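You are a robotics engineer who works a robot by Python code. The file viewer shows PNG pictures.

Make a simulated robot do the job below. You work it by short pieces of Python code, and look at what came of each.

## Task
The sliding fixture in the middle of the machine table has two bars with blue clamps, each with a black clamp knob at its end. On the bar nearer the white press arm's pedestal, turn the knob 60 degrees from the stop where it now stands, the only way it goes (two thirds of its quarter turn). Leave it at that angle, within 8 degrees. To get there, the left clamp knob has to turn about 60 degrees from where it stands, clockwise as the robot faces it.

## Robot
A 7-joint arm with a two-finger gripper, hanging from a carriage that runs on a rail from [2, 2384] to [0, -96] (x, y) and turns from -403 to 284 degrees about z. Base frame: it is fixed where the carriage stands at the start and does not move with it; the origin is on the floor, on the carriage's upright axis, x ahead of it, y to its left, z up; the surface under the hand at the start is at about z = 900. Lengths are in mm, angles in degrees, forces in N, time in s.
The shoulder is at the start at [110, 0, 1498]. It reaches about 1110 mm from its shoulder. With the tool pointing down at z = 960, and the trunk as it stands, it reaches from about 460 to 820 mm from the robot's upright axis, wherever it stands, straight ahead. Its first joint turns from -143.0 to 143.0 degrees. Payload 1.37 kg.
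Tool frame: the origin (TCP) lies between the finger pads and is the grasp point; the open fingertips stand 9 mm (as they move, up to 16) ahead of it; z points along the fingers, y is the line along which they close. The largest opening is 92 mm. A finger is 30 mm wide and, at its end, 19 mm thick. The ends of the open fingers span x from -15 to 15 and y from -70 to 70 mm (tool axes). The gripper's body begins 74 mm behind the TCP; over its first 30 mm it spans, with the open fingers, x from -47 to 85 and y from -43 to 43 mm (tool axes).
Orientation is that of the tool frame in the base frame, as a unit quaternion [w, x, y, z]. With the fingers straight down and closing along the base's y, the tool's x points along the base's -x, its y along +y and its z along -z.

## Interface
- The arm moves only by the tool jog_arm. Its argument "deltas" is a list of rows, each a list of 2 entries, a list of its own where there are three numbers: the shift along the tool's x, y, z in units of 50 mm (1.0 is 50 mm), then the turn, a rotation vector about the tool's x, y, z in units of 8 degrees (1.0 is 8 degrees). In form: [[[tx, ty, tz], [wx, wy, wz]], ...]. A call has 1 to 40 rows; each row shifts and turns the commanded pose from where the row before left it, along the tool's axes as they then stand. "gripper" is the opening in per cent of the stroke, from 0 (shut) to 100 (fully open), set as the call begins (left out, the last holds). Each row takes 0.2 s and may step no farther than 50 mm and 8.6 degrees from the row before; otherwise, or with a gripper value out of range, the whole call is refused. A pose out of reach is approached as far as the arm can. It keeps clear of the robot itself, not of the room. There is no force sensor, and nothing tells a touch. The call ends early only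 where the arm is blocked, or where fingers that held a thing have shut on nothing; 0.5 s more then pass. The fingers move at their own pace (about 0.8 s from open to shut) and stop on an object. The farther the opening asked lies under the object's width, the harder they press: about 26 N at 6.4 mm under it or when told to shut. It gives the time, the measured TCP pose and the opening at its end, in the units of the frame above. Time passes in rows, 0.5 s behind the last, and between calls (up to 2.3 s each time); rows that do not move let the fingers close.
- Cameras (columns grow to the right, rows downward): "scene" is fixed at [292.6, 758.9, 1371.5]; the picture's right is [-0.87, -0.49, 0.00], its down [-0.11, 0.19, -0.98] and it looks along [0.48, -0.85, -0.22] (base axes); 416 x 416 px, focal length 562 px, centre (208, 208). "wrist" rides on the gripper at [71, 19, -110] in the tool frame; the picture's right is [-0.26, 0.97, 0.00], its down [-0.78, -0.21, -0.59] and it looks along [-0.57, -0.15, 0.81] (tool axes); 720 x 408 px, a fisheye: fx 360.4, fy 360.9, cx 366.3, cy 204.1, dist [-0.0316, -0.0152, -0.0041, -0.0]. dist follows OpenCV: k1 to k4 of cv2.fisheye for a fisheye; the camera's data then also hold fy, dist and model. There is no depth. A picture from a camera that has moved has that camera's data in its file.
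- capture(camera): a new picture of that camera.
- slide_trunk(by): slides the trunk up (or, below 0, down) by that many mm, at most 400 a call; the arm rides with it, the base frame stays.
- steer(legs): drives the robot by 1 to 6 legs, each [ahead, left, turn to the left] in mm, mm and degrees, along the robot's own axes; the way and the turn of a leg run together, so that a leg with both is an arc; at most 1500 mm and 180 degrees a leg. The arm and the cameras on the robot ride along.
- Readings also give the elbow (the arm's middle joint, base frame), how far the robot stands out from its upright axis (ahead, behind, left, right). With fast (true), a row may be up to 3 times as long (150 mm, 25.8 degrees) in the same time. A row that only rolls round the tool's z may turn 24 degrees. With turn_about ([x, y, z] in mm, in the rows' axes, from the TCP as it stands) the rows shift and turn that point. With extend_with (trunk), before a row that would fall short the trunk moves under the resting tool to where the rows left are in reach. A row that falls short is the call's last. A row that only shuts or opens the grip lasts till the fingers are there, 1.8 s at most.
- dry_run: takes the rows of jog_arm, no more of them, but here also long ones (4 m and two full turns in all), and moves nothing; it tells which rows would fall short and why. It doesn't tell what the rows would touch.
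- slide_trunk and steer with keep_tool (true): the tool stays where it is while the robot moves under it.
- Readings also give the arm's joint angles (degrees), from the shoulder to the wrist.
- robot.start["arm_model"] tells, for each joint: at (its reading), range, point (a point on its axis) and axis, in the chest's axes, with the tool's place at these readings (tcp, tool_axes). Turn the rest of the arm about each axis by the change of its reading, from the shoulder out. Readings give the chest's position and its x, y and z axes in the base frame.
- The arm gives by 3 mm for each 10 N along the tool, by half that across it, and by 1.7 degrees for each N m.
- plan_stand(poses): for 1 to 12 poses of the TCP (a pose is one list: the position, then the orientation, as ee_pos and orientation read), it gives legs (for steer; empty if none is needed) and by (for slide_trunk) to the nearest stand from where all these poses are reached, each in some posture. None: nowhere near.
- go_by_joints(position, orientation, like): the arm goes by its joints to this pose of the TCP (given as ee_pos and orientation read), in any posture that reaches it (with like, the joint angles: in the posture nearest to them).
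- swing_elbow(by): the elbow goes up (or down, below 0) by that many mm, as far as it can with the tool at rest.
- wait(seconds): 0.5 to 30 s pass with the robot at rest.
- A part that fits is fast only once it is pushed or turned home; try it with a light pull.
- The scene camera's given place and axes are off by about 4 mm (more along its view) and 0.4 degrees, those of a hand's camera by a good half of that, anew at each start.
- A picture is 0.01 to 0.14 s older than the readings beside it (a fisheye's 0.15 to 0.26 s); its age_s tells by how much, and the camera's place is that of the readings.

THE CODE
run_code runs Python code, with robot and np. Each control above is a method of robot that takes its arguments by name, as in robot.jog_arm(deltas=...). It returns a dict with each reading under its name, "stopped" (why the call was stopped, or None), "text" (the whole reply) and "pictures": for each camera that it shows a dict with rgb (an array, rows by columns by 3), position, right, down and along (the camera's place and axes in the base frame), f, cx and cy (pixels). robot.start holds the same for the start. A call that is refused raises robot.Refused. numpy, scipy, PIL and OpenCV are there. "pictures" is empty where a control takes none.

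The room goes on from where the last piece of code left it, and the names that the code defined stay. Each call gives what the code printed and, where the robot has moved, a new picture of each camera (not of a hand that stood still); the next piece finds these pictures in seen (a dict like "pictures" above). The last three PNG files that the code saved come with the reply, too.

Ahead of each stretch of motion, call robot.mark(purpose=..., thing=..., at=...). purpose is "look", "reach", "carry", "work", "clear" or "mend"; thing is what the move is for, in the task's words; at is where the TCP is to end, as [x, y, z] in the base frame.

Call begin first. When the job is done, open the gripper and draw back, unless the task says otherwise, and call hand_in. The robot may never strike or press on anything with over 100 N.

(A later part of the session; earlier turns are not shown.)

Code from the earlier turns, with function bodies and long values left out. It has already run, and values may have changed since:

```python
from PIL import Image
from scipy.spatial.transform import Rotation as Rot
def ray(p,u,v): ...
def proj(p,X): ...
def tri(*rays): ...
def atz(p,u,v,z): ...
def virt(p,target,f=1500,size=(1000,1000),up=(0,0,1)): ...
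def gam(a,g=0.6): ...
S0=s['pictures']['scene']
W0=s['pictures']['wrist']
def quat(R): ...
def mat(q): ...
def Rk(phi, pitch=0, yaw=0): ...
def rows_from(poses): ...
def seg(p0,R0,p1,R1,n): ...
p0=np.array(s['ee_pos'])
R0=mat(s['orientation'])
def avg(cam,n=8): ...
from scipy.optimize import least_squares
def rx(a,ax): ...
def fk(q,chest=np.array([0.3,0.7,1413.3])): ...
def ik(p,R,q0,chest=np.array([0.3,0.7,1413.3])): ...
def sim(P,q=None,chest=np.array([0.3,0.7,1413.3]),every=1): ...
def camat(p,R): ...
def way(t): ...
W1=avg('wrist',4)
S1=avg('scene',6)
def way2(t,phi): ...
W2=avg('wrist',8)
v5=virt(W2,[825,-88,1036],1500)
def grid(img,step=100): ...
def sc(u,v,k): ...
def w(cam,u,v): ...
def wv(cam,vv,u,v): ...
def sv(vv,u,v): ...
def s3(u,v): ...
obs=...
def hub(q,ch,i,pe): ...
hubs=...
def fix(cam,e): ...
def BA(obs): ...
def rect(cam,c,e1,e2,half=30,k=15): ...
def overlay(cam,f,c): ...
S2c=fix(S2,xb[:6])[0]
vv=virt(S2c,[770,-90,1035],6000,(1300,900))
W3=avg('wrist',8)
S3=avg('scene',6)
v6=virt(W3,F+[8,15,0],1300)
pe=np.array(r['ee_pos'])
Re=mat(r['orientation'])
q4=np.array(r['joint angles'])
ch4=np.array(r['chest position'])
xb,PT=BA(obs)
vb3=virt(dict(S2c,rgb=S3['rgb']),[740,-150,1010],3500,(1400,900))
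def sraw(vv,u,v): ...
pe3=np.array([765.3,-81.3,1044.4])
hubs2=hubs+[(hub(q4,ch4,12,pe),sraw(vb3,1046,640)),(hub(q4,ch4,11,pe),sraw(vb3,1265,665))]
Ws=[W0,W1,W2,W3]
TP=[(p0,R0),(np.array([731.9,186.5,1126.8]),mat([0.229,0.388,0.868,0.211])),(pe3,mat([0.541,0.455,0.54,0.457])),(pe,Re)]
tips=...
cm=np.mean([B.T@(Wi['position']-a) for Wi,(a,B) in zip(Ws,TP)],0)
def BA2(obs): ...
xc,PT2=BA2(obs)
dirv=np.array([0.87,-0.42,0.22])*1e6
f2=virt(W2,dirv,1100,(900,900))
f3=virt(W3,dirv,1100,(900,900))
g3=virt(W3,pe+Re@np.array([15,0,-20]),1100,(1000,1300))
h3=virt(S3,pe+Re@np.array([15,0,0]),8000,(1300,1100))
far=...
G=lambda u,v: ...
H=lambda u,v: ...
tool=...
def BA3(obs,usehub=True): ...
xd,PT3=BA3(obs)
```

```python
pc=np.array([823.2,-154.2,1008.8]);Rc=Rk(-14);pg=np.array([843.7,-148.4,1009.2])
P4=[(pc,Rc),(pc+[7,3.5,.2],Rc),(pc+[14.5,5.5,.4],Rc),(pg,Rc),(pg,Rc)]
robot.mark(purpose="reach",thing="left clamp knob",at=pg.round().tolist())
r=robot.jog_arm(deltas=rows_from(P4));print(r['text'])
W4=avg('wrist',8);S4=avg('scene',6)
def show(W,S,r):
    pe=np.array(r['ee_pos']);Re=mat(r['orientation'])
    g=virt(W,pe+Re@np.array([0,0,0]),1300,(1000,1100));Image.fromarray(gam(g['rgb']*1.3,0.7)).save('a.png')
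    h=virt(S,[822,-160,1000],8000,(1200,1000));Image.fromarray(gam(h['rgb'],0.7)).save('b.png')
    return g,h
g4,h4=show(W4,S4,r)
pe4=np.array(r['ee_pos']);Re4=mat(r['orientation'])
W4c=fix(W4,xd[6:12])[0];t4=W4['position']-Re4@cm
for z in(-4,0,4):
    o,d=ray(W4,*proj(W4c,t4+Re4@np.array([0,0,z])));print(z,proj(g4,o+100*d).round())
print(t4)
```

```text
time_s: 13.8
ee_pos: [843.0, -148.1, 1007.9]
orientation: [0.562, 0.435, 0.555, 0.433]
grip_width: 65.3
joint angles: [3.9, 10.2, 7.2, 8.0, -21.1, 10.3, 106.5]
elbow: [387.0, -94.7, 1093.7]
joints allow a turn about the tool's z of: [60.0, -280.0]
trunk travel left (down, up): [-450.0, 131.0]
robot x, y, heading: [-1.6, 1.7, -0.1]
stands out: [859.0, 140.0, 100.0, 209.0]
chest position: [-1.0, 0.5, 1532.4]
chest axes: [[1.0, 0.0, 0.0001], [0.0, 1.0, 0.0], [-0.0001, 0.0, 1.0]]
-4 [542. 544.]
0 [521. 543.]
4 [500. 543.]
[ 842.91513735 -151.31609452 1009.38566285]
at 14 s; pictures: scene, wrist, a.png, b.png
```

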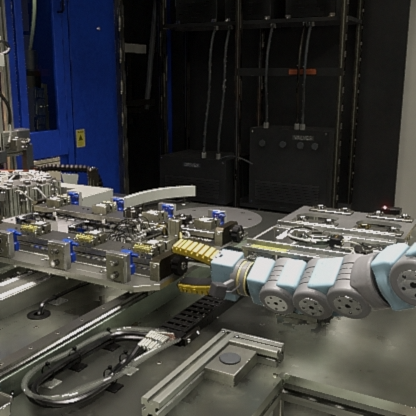

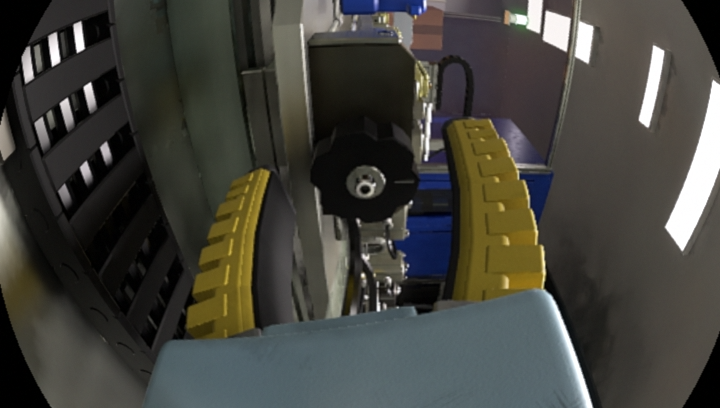

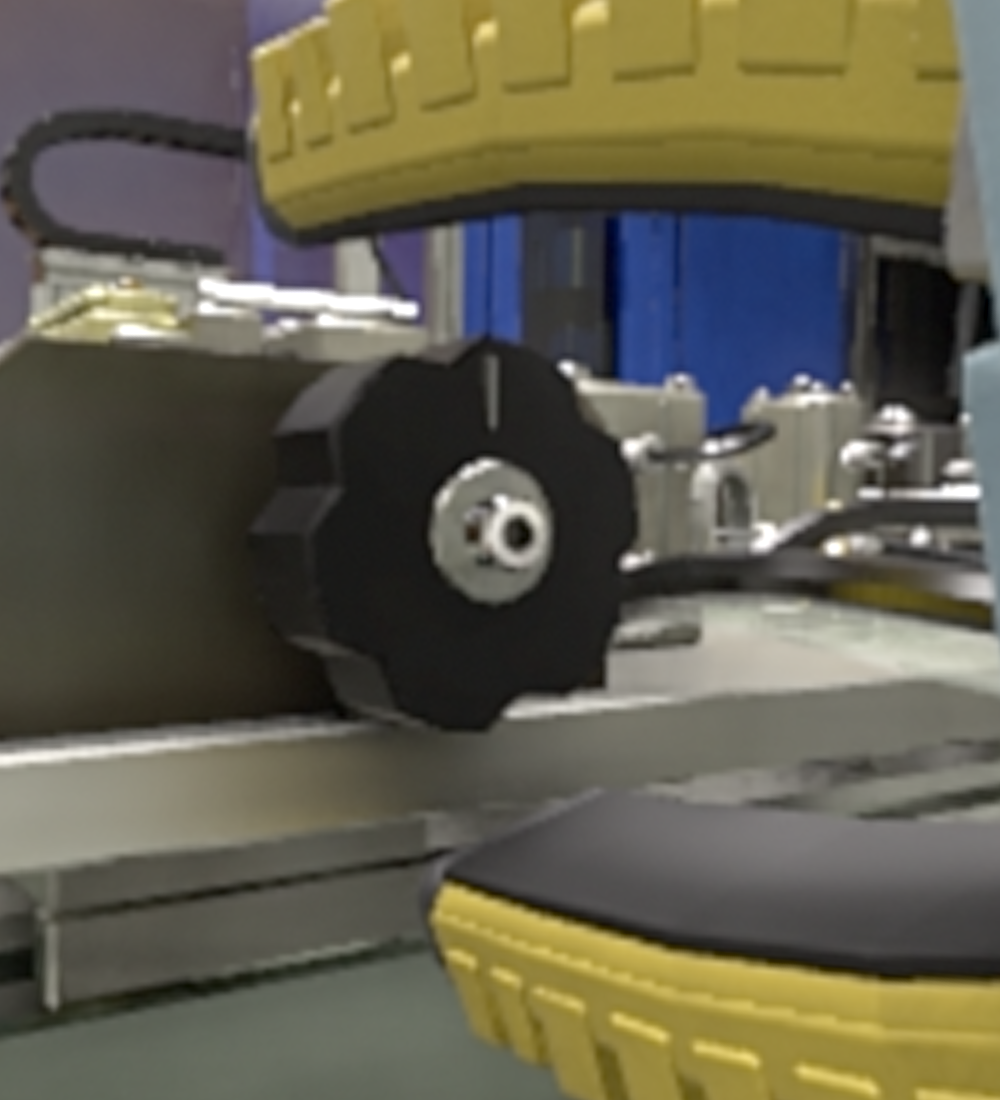

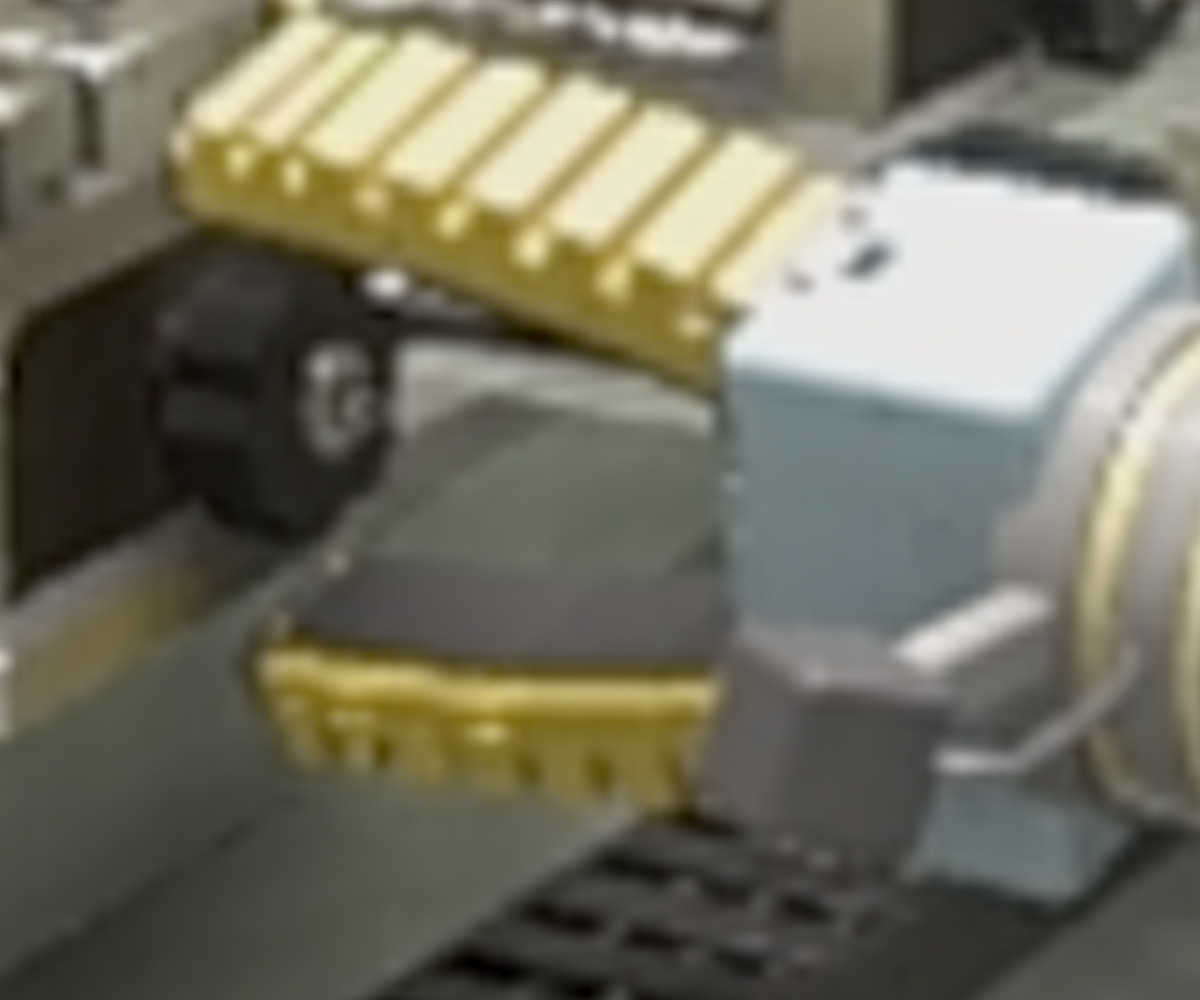

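```python
def axes(c): return np.stack([c['right'],c['down'],c['along']],1)
TP.append((pe4,Re4));Ws.append(W4)
for Wi,(a,B) in zip(Ws,TP): print((B.T@(Wi['position']-a)).round(1),(B.T@Wi['along']).round(4),(B.T@Wi['right']).round(4))
Am=Rot.from_matrix([B.T@axes(Wi) for Wi,(a,B) in zip(Ws,TP)]).mean().as_matrix()
for Wi,vv_,uv in((W3,v6,(622,514)),(W3,g3,(376,612)),(W4,g4,(491,531))):
    d=ray(vv_,*uv)[1];px=proj(Wi,Wi['position']+100*d);dt=Am@axes(Wi).T@d
    print(px.round(1),dt.round(4),(cm-dt*cm[0]/dt[0]).round(1))
f4=virt(W4,dirv,1100,(900,900))
Image.fromarray(np.hstack([gam(f3['rgb'],0.7),gam(f4['rgb'],0.7)])).save('a.png')
dv2=np.array([0.92,-0.39,0])*1e6
n3=virt(W3,dv2,1100,(900,900));n4=virt(W4,dv2,1100,(900,900))
Image.fromarray(np.hstack([gam(n3['rgb']*1.3,0.7),gam(n4['rgb']*1.3,0.7)])).save('b.png')
print(W3['position'],W4['position'])
```

```text
[  71.4   20.1 -111. ] [-0.567  -0.1546  0.8091] [-0.2641  0.9646 -0.0009]
[  71.8   20.  -110.8] [-0.5688 -0.1544  0.808 ] [-0.2613  0.9652  0.0004]
[  72.6   19.6 -111.7] [-0.57   -0.154   0.8071] [-0.2612  0.9653 -0.0002]
[  72.    21.  -109.5] [-0.5678 -0.1573  0.808 ] [-0.2626  0.9649  0.0033]
[  68.5   20.8 -110.8] [-0.5673 -0.1533  0.8091] [-0.262   0.9651 -0.0009]
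[361.3 150.9] [-0.4437 -0.1353  0.8859] [ 0.  -1.8 32.9]
[361.6 150.7] [-0.4433 -0.1344  0.8862] [ 0.  -1.6 33.1]
[365.3 181.7] [-0.518  -0.1438  0.8432] [0.  0.2 6.4]
[ 712.3  -79.  1009.2] [ 732.8  -75.7 1010.5]
at 14 s; pictures: a.png, b.png
```

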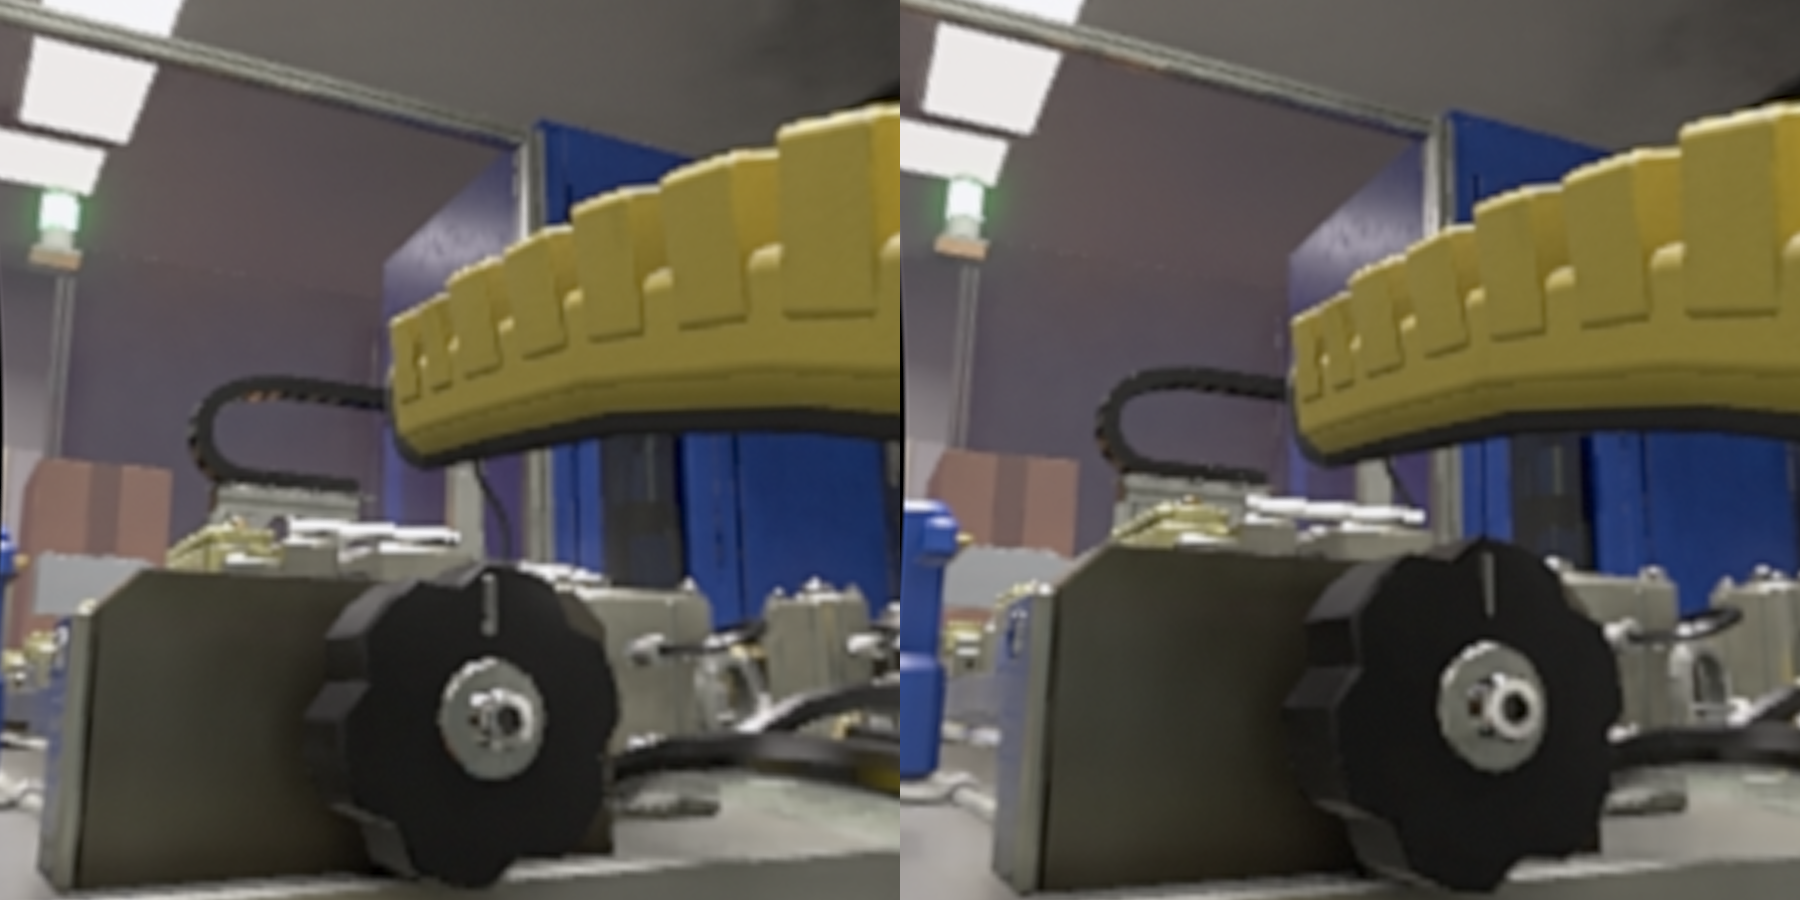

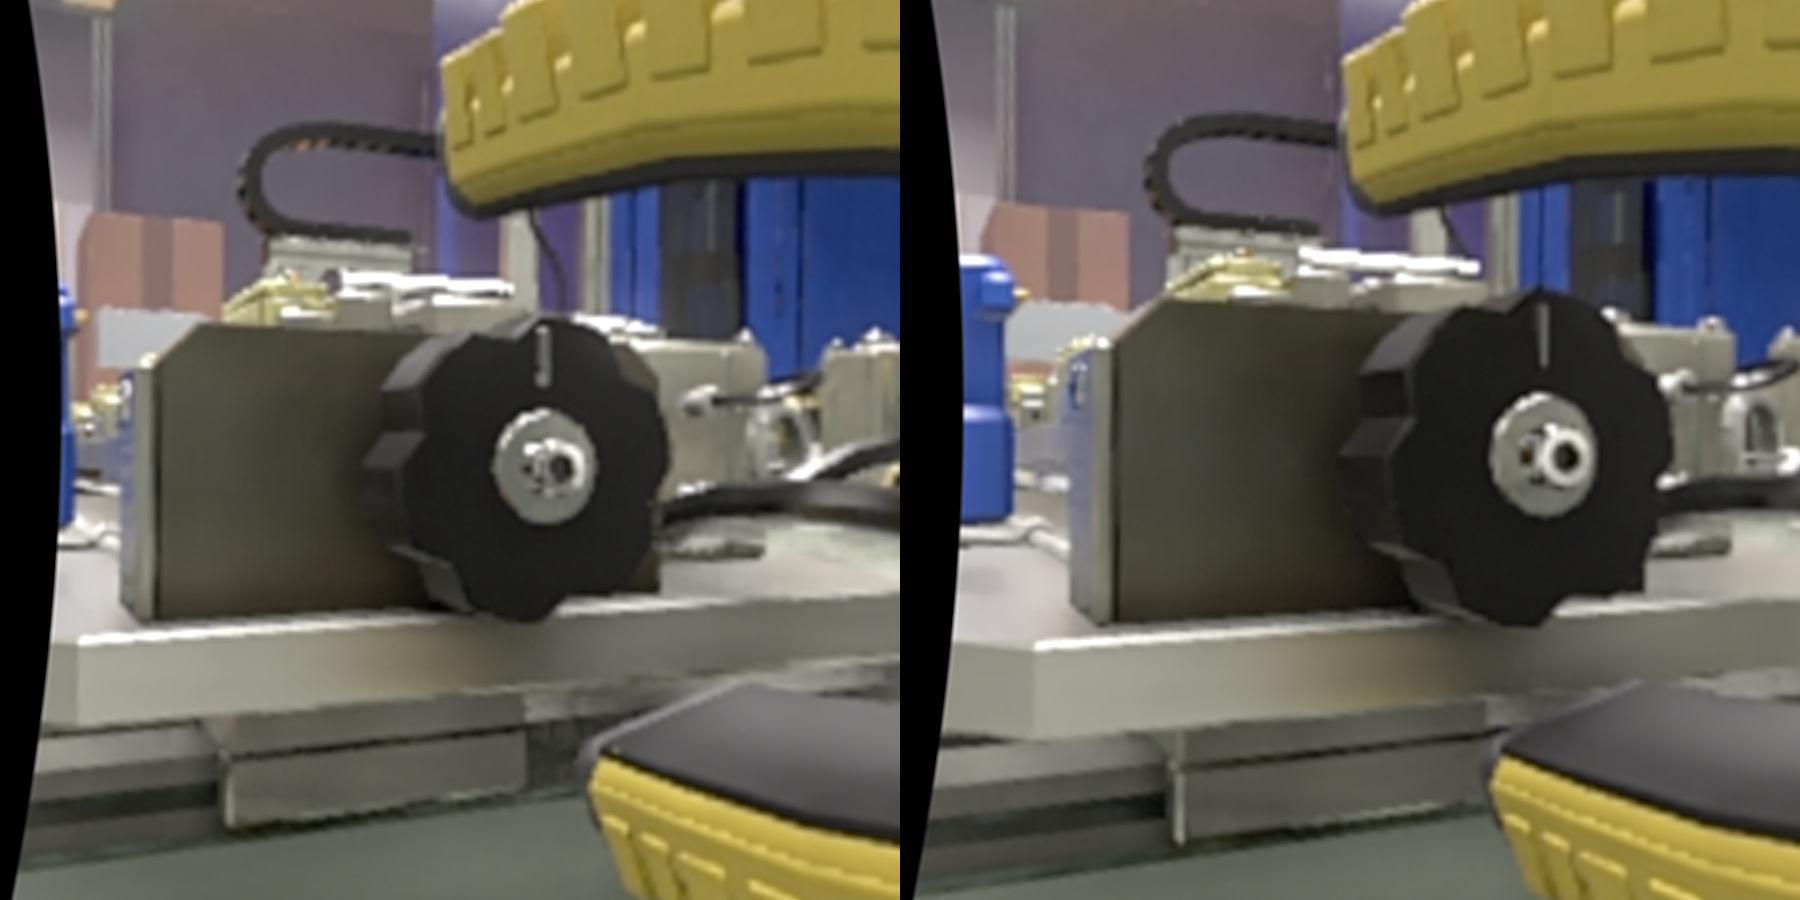

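```python
for n,uv in {'far0':(132,135),'far1':(94,186),'far2':(24,109),'far3':(108,142),'far4':(61,248),'far5':(552,110),'far6':(391,257),'far7':(178,461),'far8':(48,450),'lamp':(66,197)}.items(): obs[n].append(wv(W4,f4,*uv))
for n,uv in {'washer':(643,454),'cap':(666,456),'mark':(643,335),'blk_tr':(214,348),'blk_br':(215,627),'blk_bl':(170,601),'plate':(135,646),'plate_b':(134,741),'chamf':(265,300)}.items(): obs[n].append(wv(W4,n4,*uv))
obs['blk_far']=[wv(W3,n3,660,591),wv(W4,n4,745,590)]
obs['car']=[wv(W3,n3,524,729),wv(W4,n4,583,731)]
tool3=[(xp,sd,[(3,)+o for o in ob]) for xp,sd,ob in tool]
H4=lambda u,v:sv(h4,u,v)
for j,ob in {0:[(1,1,H4(188,118)),(-1,1,H4(298,17))],1:[(1,1,H4(303,147)),(-1,1,H4(403,36))],2:[(1,1,H4(385,168)),(-1,1,H4(487,57))],3:[(1,1,H4(468,193)),(-1,1,H4(572,76))],4:[(1,1,H4(552,223)),(-1,1,H4(654,105))],5:[(1,1,H4(370,196))],6:[(1,1,H4(454,220))],7:[(1,1,H4(612,284))],8:[(1,1,H4(692,323))],14:[(1,-1,H4(268,645)),(-1,-1,H4(345,555))]}.items():
    tool3[j][2].extend([(4,)+o for o in ob])
cm=np.array([71.2,19.8,-110.5])
def BA4(obs,tool):
    names=list(obs);X0=np.array([PT3[n] if n in PT3 else tri(*[(o[1]['position'],o[2]) for o in obs[n]])[0] for n in names]);nW=len(Ws);k1=16+6*nW;k0=k1+3*len(tool)
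    T0=xd[40:40+3*len(tool)]
    def cams(x):
        c,dR=fix(S0,x[:6]);C={id(S0):(c['position'],dR)}
        for i,Wi in enumerate(Ws):
            c,dR=fix(Wi,x[6:12]);e=x[16+6*i:22+6*i];E=Rot.from_rotvec(np.radians(e[3:])).as_matrix();C[id(Wi)]=(c['position']+e[:3],E@dR)
            B=E@axes(Wi)@Am.T;C[i]=(Wi['position']+e[:3]-B@cm,B)
        return C
    def res1(X,o,C):
        pos,dR=C[id(o[1])];v=X-pos;n=np.sqrt(v@v)
        return (v/n-dR@o[2])/np.hypot((0.5/562 if o[0]=='s' else 0.6/360),0.3/n)
    def toolres(x,C):
        return [res1(C[i][0]+C[i][1]@(x[k1+3*j:k1+3*j+3]*[sx,sy,1]),o,C)*0.7 for j,(xp,sd,ob) in enumerate(tool) for i,sx,sy,o in ob]
    def f(x):
        C=cams(x);X=x[k0:].reshape(-1,3);out=[x[:3]/[3,3,6],x[3:6]/0.4,x[6:9]/[1.7,1.7,3],x[9:12]/0.22,[(x[12]-48)/10],x[13:16],(x[16:k1].reshape(-1,6)/[1.4,1.4,1.4,.3,.3,.3]).ravel()]
        for i in range(nW): out.append((C[i][0]-TP[i][0])/1.0)
        out.append((C[4][0]-C[3][0]-[20.5,5.8,.4])/1.0)
        for n,Xi in zip(names,X):
            for o in obs[n]:out.append(res1(Xi,o,C))
        for (p,ax),o in hubs2: out.append(res1(p+ax*x[12],o,C)*0.4)
        out.append([(x[k1+3*j]-xp)/sd for j,(xp,sd,ob) in enumerate(tool)])
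        return np.concatenate(out+toolres(x,C))
    sol=least_squares(f,np.r_[xd[:13],0,0,0,np.zeros(6*nW),np.ravel(T0),X0.ravel()],loss='soft_l1',x_scale='jac',max_nfev=40);x=sol.x
    sd=np.sqrt(np.diag(np.linalg.pinv(sol.jac.T@sol.jac)));C=cams(x)
    print('scene',x[:6].round(2),'wrist',x[6:12].round(2),'h',x[12].round(1),sol.cost);print(x[16:k1].reshape(-1,6).round(2))
    for i,n in enumerate(names):
        Xi=x[k0+3*i:k0+3+3*i];rs=[round(float(np.linalg.norm(res1(Xi,o,C))),1) for o in obs[n]]
        if n in('cap','washer','mark','blk_tr','blk_br','blk_far','chamf','plate','st_corner','A','C') or max(rs)>2:print(n,Xi.round(1),sd[k0+3*i:k0+3+3*i].round(1),rs,'tool',(C[4][1].T@(Xi-C[4][0])).round(1))
    print(max(float(np.linalg.norm(t)) for t in toolres(x,C)));print(C[3][0],C[4])
    return x,dict(zip(names,x[k0:].reshape(-1,3))),C
xe,PT4,C4=BA4(obs,tool3)
```

```text
scene [-0.82 -3.73 -4.17 -0.46  0.72  0.12] wrist [ 0.84  0.02 -4.51 -0.06  0.01  0.  ] h 42.1 50.0906336318187
[[ 0.42 -0.12 -0.33 -0.   -0.03  0.21]
 [ 0.45 -0.33  0.01 -0.5   0.39 -0.04]
 [ 0.48 -0.02 -0.6  -0.22  0.35 -0.08]
 [ 0.94 -0.53  0.45  0.17 -0.49  0.07]
 [-0.55  0.85 -1.72  0.1  -0.14  0.06]]
A [ 741.5 -132.   900.9] [1.5 1.6 1.8] [0.2, 0.6, 0.3, 0.5] tool [  42.3  -98.9 -102. ]
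C [783.8  32.9 899.5] [1.6 1.  1.3] [2.5, 0.7, 0.4] tool [202.9 -60.1 -60.7]
cap [ 841.5 -148.9 1009. ] [1.7 1.2 0.8] [0.3, 1.0, 0.4, 0.5, 0.5] tool [ 0.3  1.  -0.8]
washer [ 842.6 -146.9 1009.1] [2.  1.4 0.8] [0.4, 0.6, 0.9, 1.9] tool [2.2 1.5 0.3]
blk_tr [ 868.3  -99.1 1023.2] [1.7 1.  0.8] [1.2, 1.3, 1.5, 0.2, 1.3] tool [45.3 26.7 25.8]
blk_br [869.  -99.1 987.5] [1.7 1.  0.9] [0.8, 1.0, 0.7, 0.2, 0.5] tool [54.  -7.9 26.2]
plate [859.8 -88.2 986.8] [1.6 0.9 0.9] [0.1, 0.4, 0.7, 0.2, 0.9] tool [64.7 -5.8 17. ]
st_corner [ 757.5 -238.8 1037.4] [2.8 6.6 2.7] [0.3, 0.3] tool [-94.6   7.1 -84. ]
mark [ 842.6 -146.8 1023.8] [2.7 1.7 0.8] [0.6, 1.0, 1.6] tool [-1.3 15.8  0.4]
chamf [ 865.6 -105.  1029. ] [2.5 1.1 0.8] [0.7, 0.4, 0.8] tool [38.1 31.  23.3]
blk_far [ 882.5 -192.4  985.5] [7.8 5.7 1.5] [0.4, 0.4] tool [-35.8 -32.9  40.2]
1.4608059799742363
[ 823.4419074  -153.86609697 1009.4457739 ] (array([ 842.31983537, -149.37609151, 1008.15623507]), array([[ 0.00810818, -0.00810163,  0.99992456],
       [ 0.96928371,  0.24556713, -0.00587879],
       [-0.24552533,  0.96938713,  0.00985564]]))
at 14 s; pictures: none, as the robot has not moved
```

```python
robot.mark(purpose="reach",thing="left clamp knob",at=[843,-148,1009])
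r=robot.jog_arm(deltas=[[[1.3/50,1.0/50,0.5/50],[0,0,0]],[[0,0,0],[0,0,0]],[[0,0,0],[0,0,0]]],gripper=30);print(r['text'])
W5=avg('wrist',8);S5=avg('scene',6)
g5,h5=show(W5,S5,r)
```

```text
time_s: 14.4
ee_pos: [843.0, -147.5, 1009.5]
orientation: [0.561, 0.434, 0.556, 0.433]
grip_width: 36.5
joint angles: [3.8, 10.1, 7.2, 8.2, -21.1, 10.1, 106.8]
elbow: [386.1, -94.7, 1092.3]
joints allow a turn about the tool's z of: [60.0, -280.0]
trunk travel left (down, up): [-450.0, 131.0]
robot x, y, heading: [-1.6, 1.7, -0.1]
stands out: [859.0, 140.0, 100.0, 208.0]
chest position: [-1.2, 0.3, 1532.4]
chest axes: [[1.0, -0.0002, -0.0003], [0.0002, 1.0, -0.0002], [0.0003, 0.0002, 1.0]]
at 14 s; pictures: scene, wrist, a.png, b.png
```

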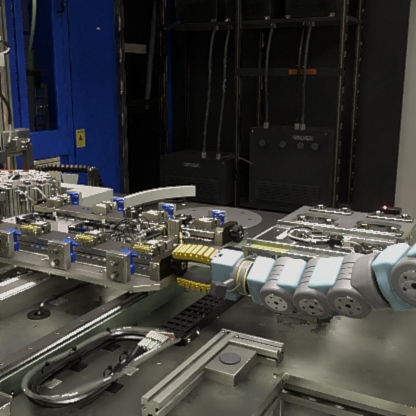

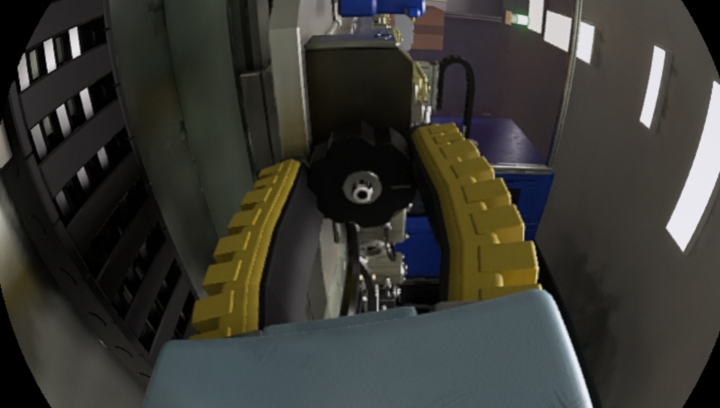

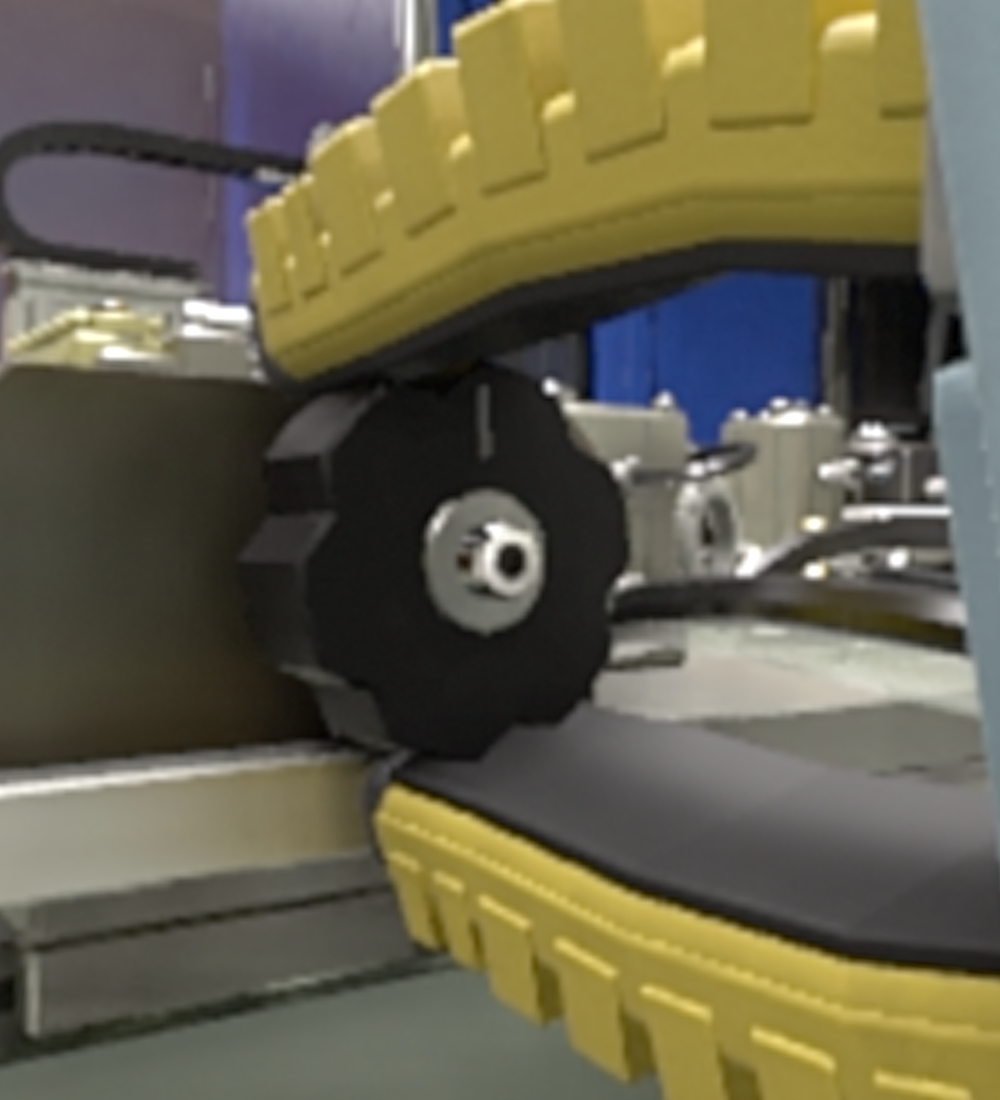

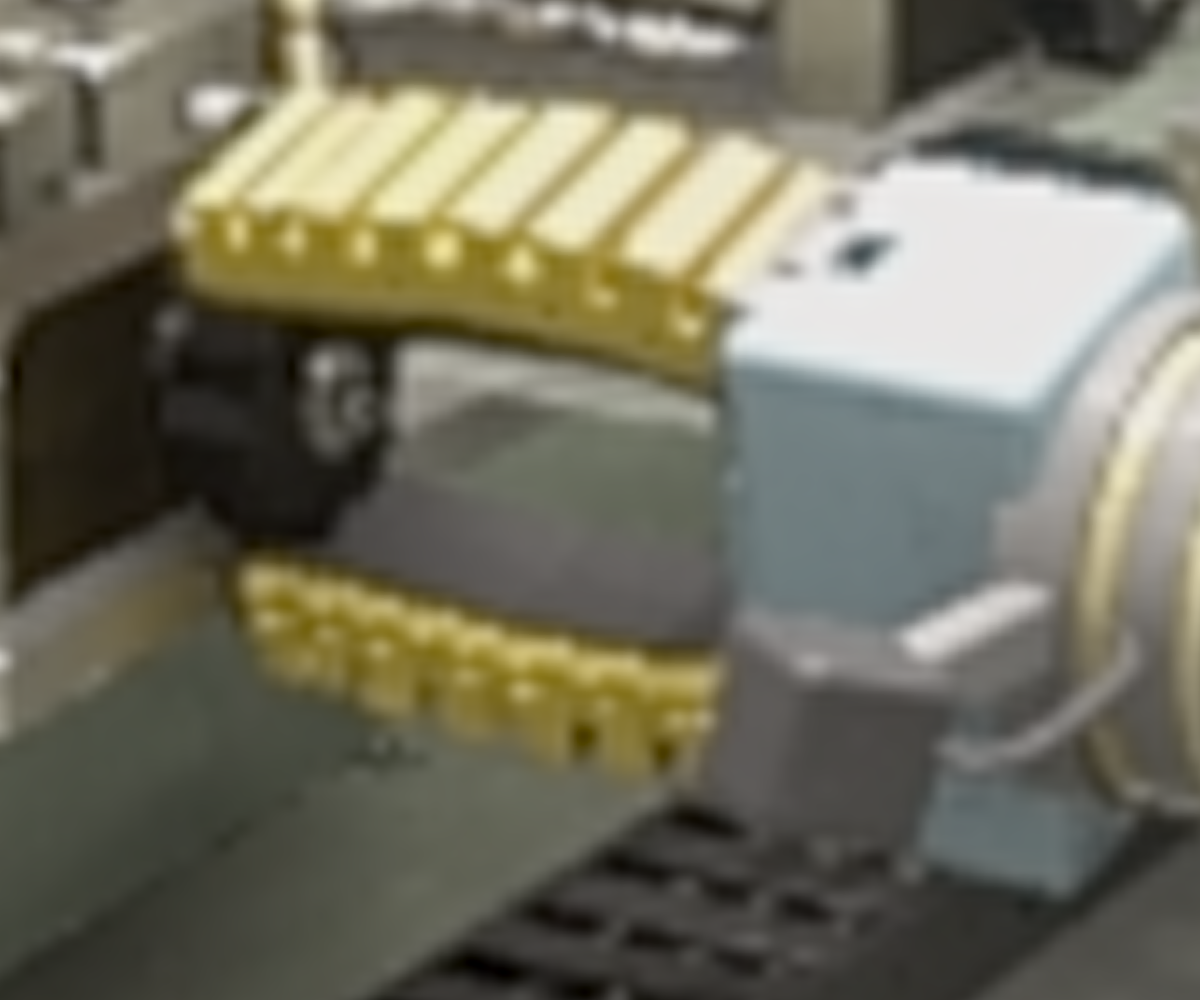

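```python
r5=r
steps=[3,6,7,7,7,7,7,7,6,3];assert sum(steps)==60
rows=[[[0,0,0],[0,0,a/8]] for a in steps]+[[[0,0,0],[0,0,0]]]
d=robot.dry_run(deltas=rows)['text'];print(d);assert 'every row' in d
robot.mark(purpose="work",thing="left clamp knob",at=[843,-148,1009])
r=robot.jog_arm(deltas=rows);print(r['text'])
W6=avg('wrist',8);S6=avg('scene',6)
g6,h6=show(W6,S6,r)
F=PT4['washer']
def face(W): return gam(rect(fix(W,xe[6:12])[0],F,[0,-1,0],[0,0,-1],28,12)*2.5,0.7)
Image.fromarray(np.hstack([face(W5),face(W6)])).save('c.png')
```

```text
every row is in reach
time_s: 16.8
ee_pos: [840.7, -148.1, 1008.9]
orientation: [0.268, 0.656, 0.265, 0.654]
grip_width: 35.7
joint angles: [-1.4, 10.1, 9.7, 7.7, -15.6, 10.3, 166.1]
elbow: [389.1, -92.9, 1098.2]
joints allow a turn about the tool's z of: [0.0, -340.0]
trunk travel left (down, up): [-450.0, 131.0]
robot x, y, heading: [-1.6, 1.7, -0.1]
stands out: [859.0, 140.0, 100.0, 208.0]
chest position: [-1.3, 0.5, 1532.4]
chest axes: [[1.0, 0.0, -0.0005], [0.0, 1.0, -0.0001], [0.0005, 0.0001, 1.0]]
at 17 s; pictures: scene, wrist, a.png, b.png, c.png
```

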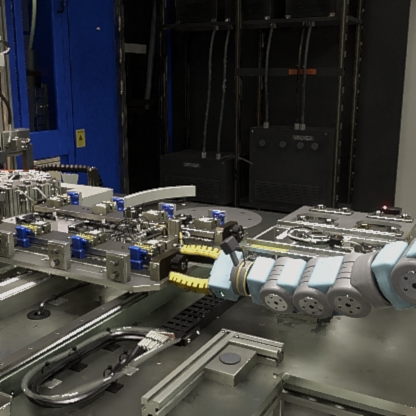

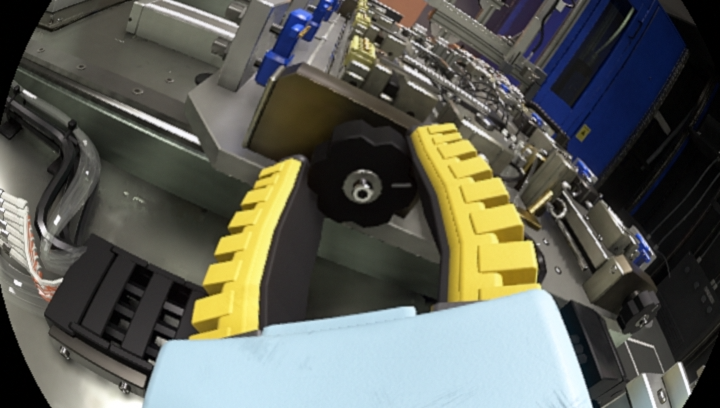

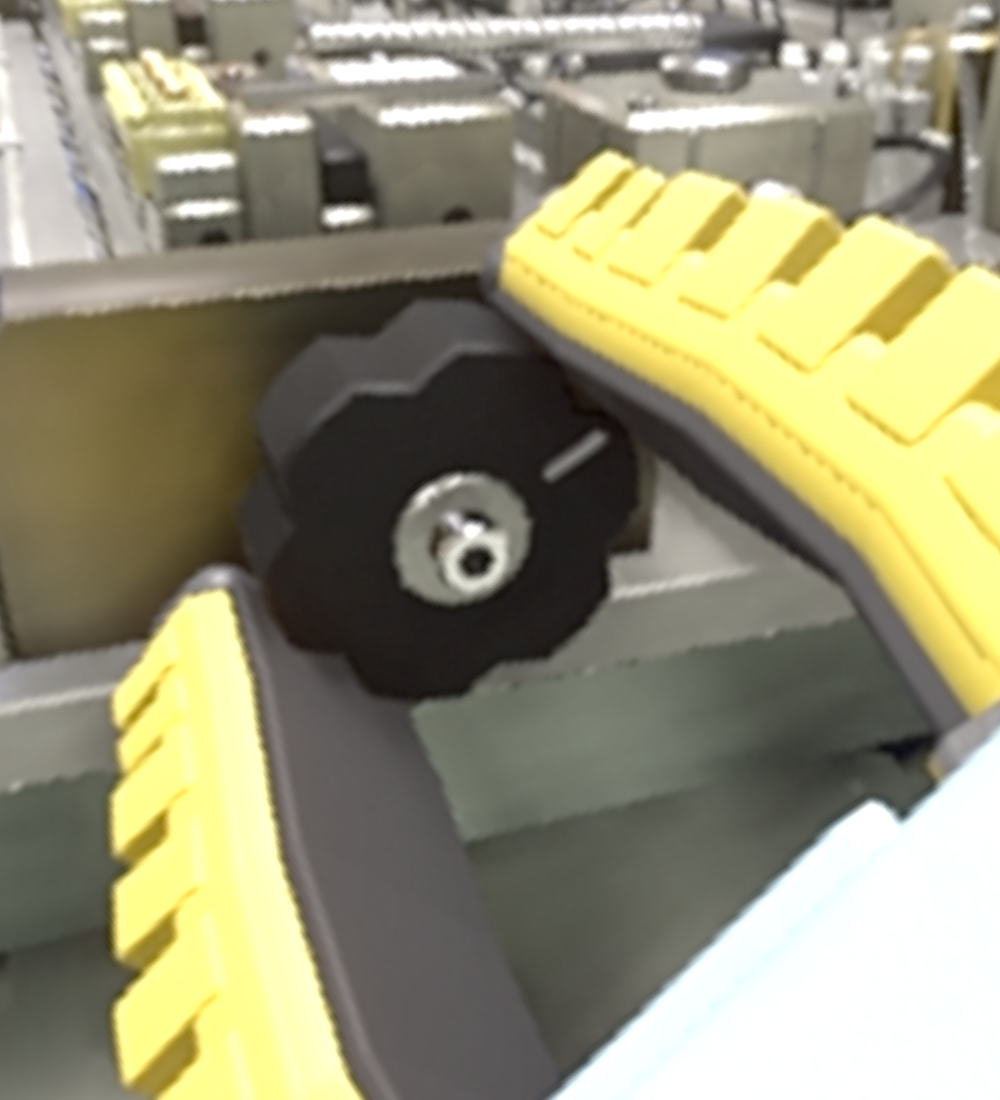

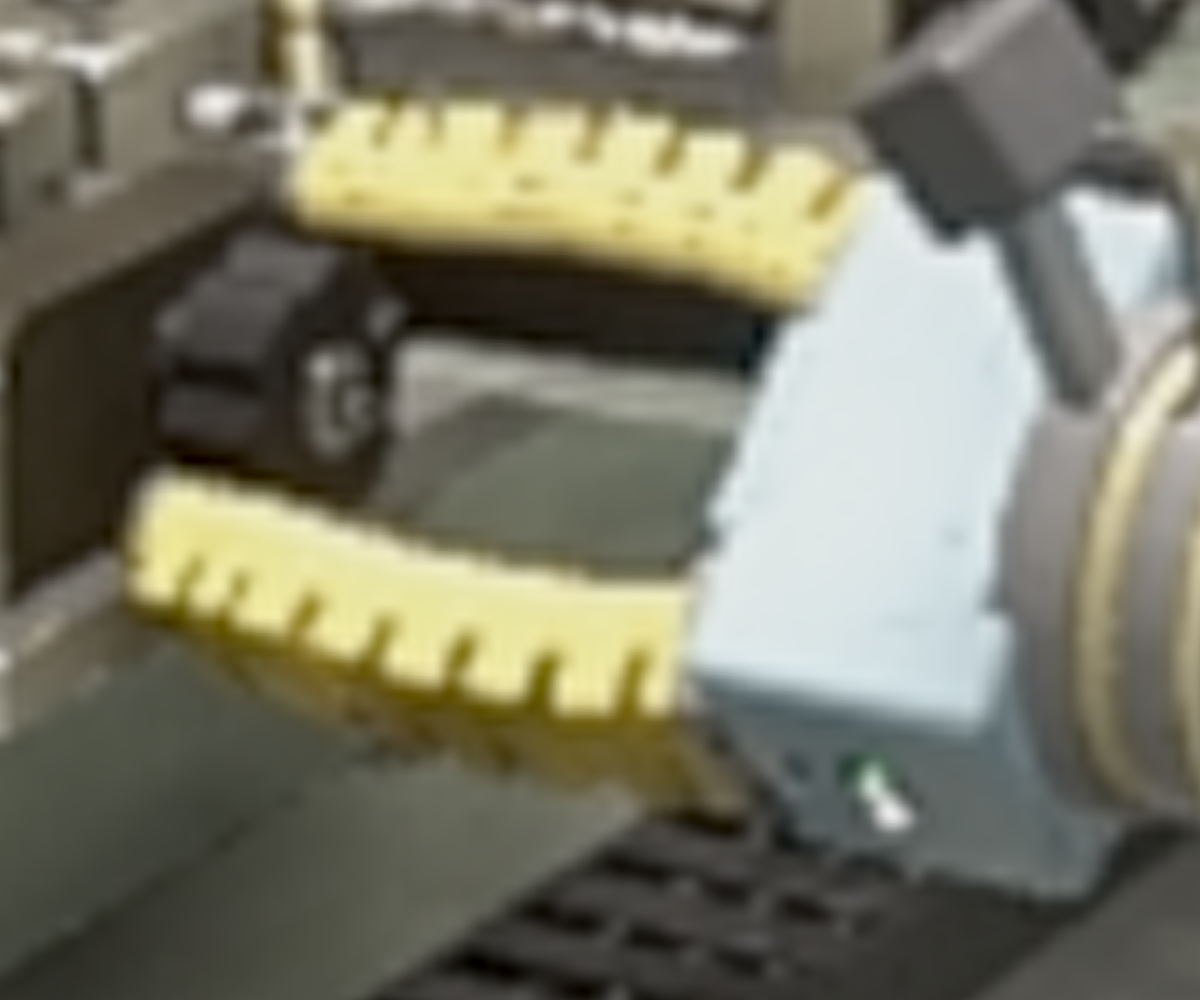

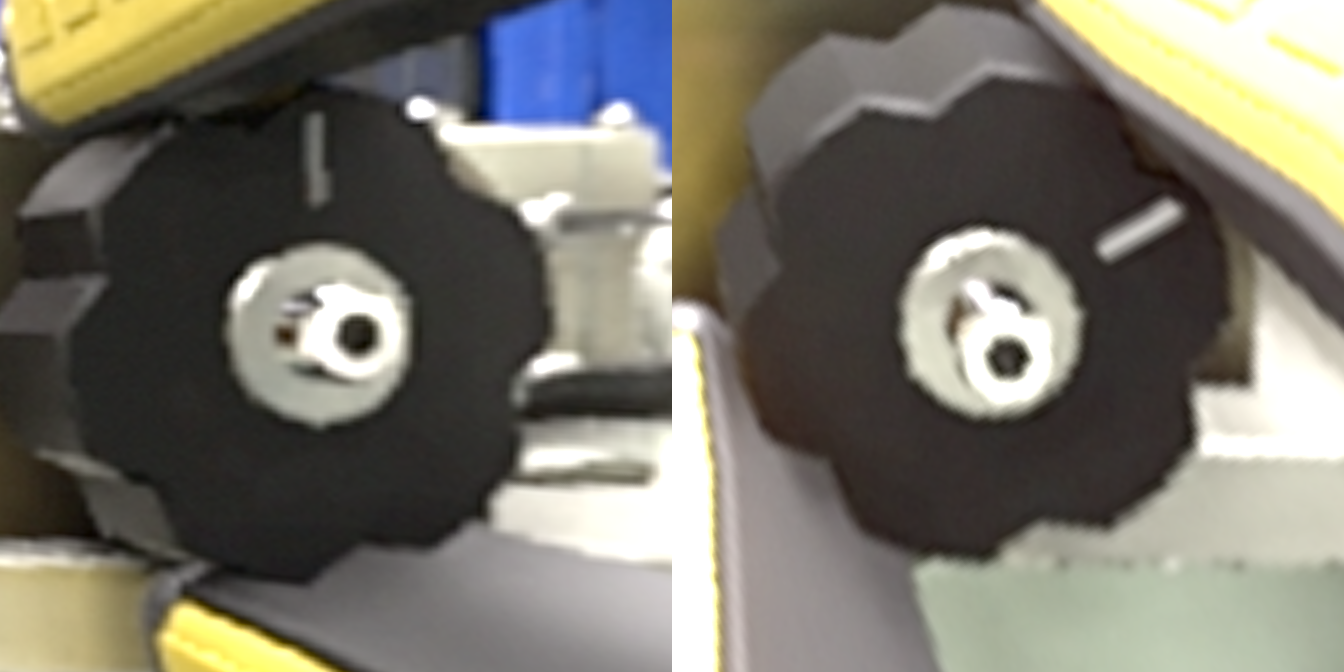

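```python
Z=[0,0,0]
rows=[[Z,Z],[Z,Z],[Z,Z]]+[[[0,0,-a/50],Z] for a in (8,18,24,20,10)]
d=robot.dry_run(deltas=rows)['text'];print(d)
pe=np.array(r['ee_pos']);Re=mat(r['orientation'])
sim(seg(pe,Re,pe-80*Re[:,2],Re,4),np.array(r['joint angles']),np.array(r['chest position']))
assert 'every row' in d
robot.mark(purpose="clear",thing="left clamp knob",at=[762,-148,1009])
r=robot.jog_arm(deltas=[[Z,Z]],gripper=70);print(r['grip_width'],r['stopped'])
assert r['grip_width']>50
r=robot.jog_arm(deltas=rows[3:],gripper=85);print(r['text'])
W7=avg('wrist',8);S7=avg('scene',6)
Image.fromarray(np.hstack([face(W4),face(W7)])).save('c.png')
a=virt(S1,[900,-230,1000],2600,(1300,500));b=virt(S7,[900,-230,1000],2600,(1300,500))
Image.fromarray(np.vstack([gam(a['rgb'],0.8),gam(b['rgb'],0.8)])).save('b.png')
```

```text
every row is in reach
[ 841. -148. 1009.] [ -2.  10.  10.   8. -16.  10. 167.] 0.0 elb [ 386.  -93. 1096.] w [ 497. -128. 1040.] [ 561. -140. 1020.] [ 628. -147. 1009.]
[ 821. -148. 1009.] [ -1.   8.  10.  10. -15.   9. 168.] 0.0 elb [ 361.  -97. 1086.] w [ 476. -129. 1036.] [ 540. -141. 1018.] [ 608. -147. 1009.]
[ 801. -148. 1009.] [ -1.   7.  11.  12. -15.   8. 169.] 0.0 elb [ 337. -100. 1078.] w [ 455. -130. 1033.] [ 520. -141. 1017.] [ 588. -147. 1009.]
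[ 781. -148. 1009.] [ -0.   5.  11.  13. -14.   7. 170.] 0.0 elb [ 315. -104. 1071.] w [ 434. -131. 1031.] [ 500. -141. 1016.] [ 568. -147. 1009.]
[ 761. -148. 1009.] [  0.   4.  11.  15. -13.   7. 170.] 0.0 elb [ 293. -106. 1066.] w [ 414. -132. 1029.] [ 480. -142. 1016.] [ 548. -147. 1009.]
64.9 None
time_s: 20.3
ee_pos: [765.4, -146.9, 1009.8]
orientation: [0.268, 0.656, 0.264, 0.654]
grip_width: 78.3
joint angles: [-4.5, 3.8, 13.4, 14.2, -2.5, 6.8, 164.3]
elbow: [295.0, -109.5, 1072.6]
joints allow a turn about the tool's z of: [20.0, -360.0]
trunk travel left (down, up): [-450.0, 131.0]
robot x, y, heading: [-1.6, 1.7, -0.1]
stands out: [780.0, 140.0, 100.0, 207.0]
chest position: [-1.0, 0.5, 1532.4]
chest axes: [[1.0, 0.0, 0.0], [0.0, 1.0, 0.0], [0.0, 0.0, 1.0]]
at 20 s; pictures: scene, wrist, c.png, b.png
```

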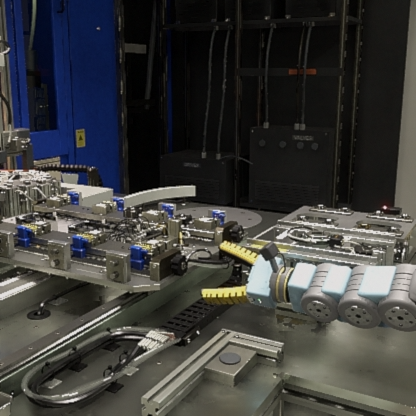

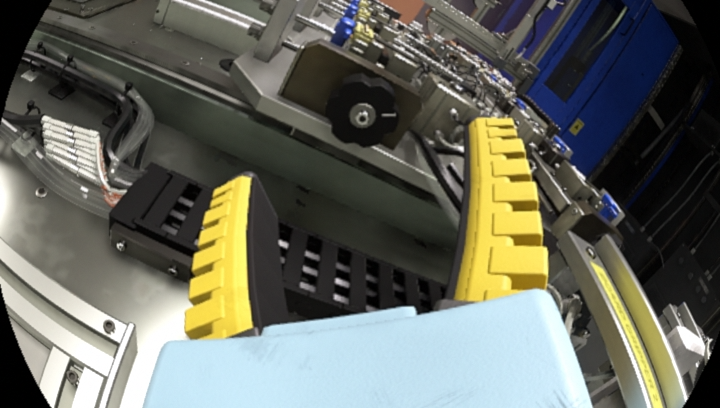

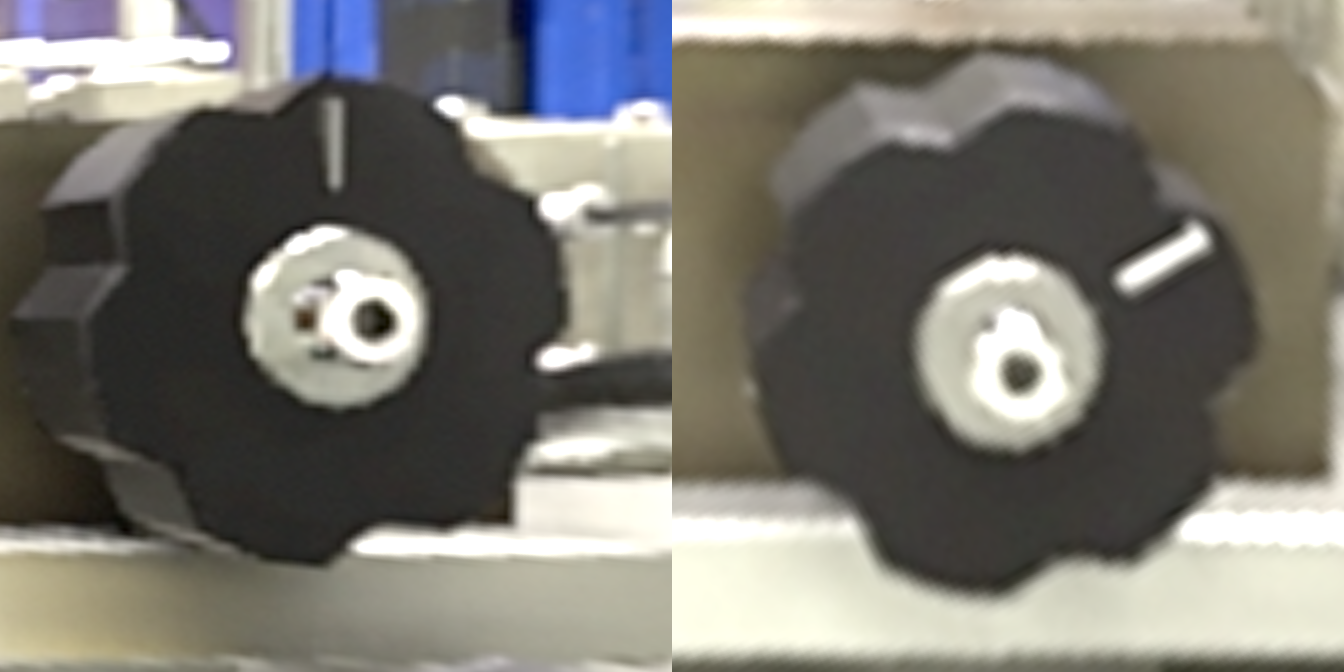

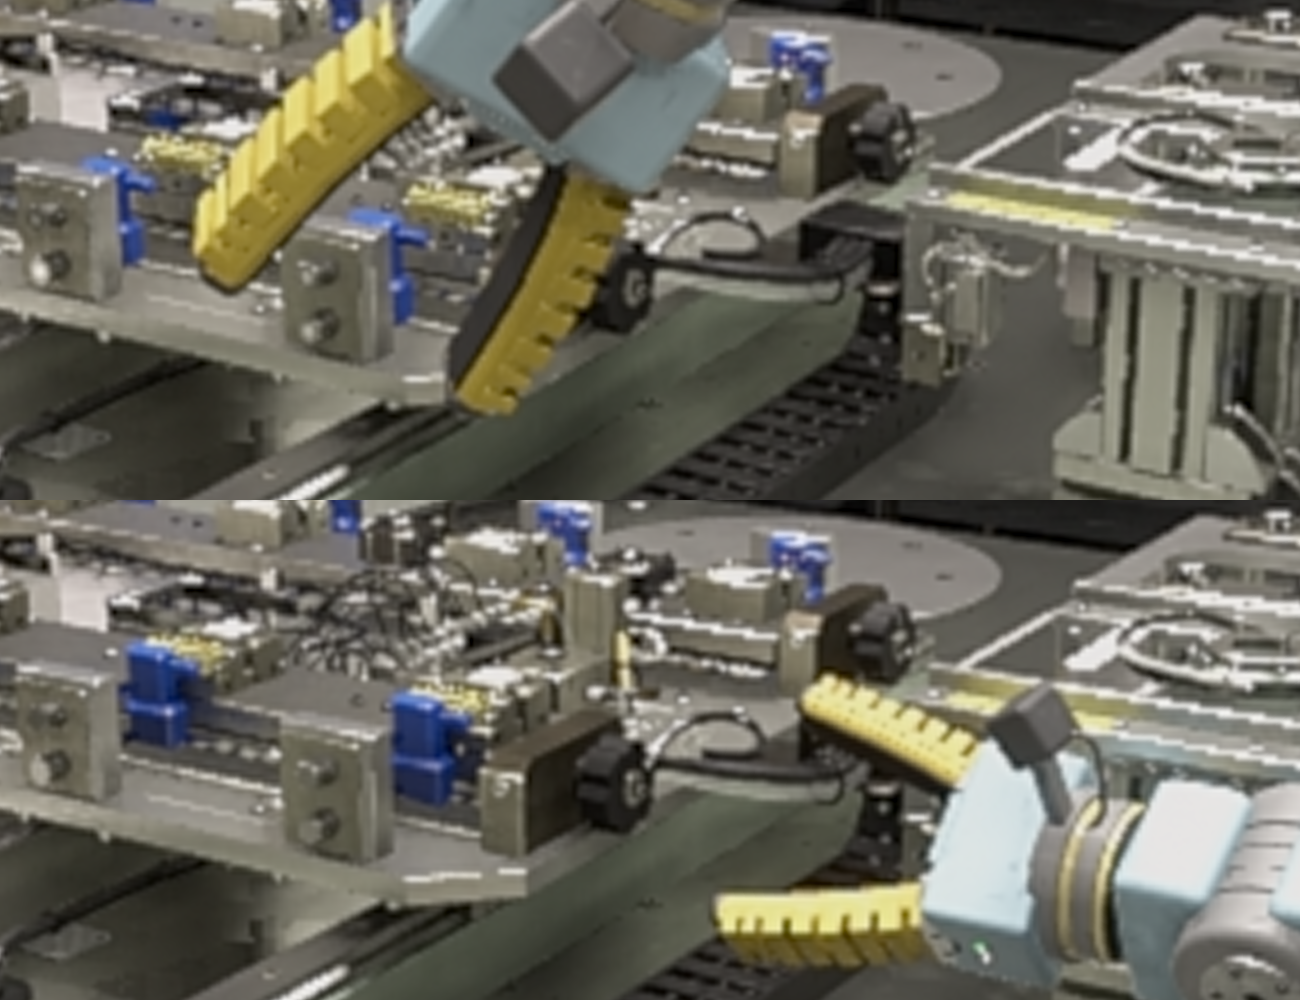

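Request:
hand_in()

```text
Handed in.
```

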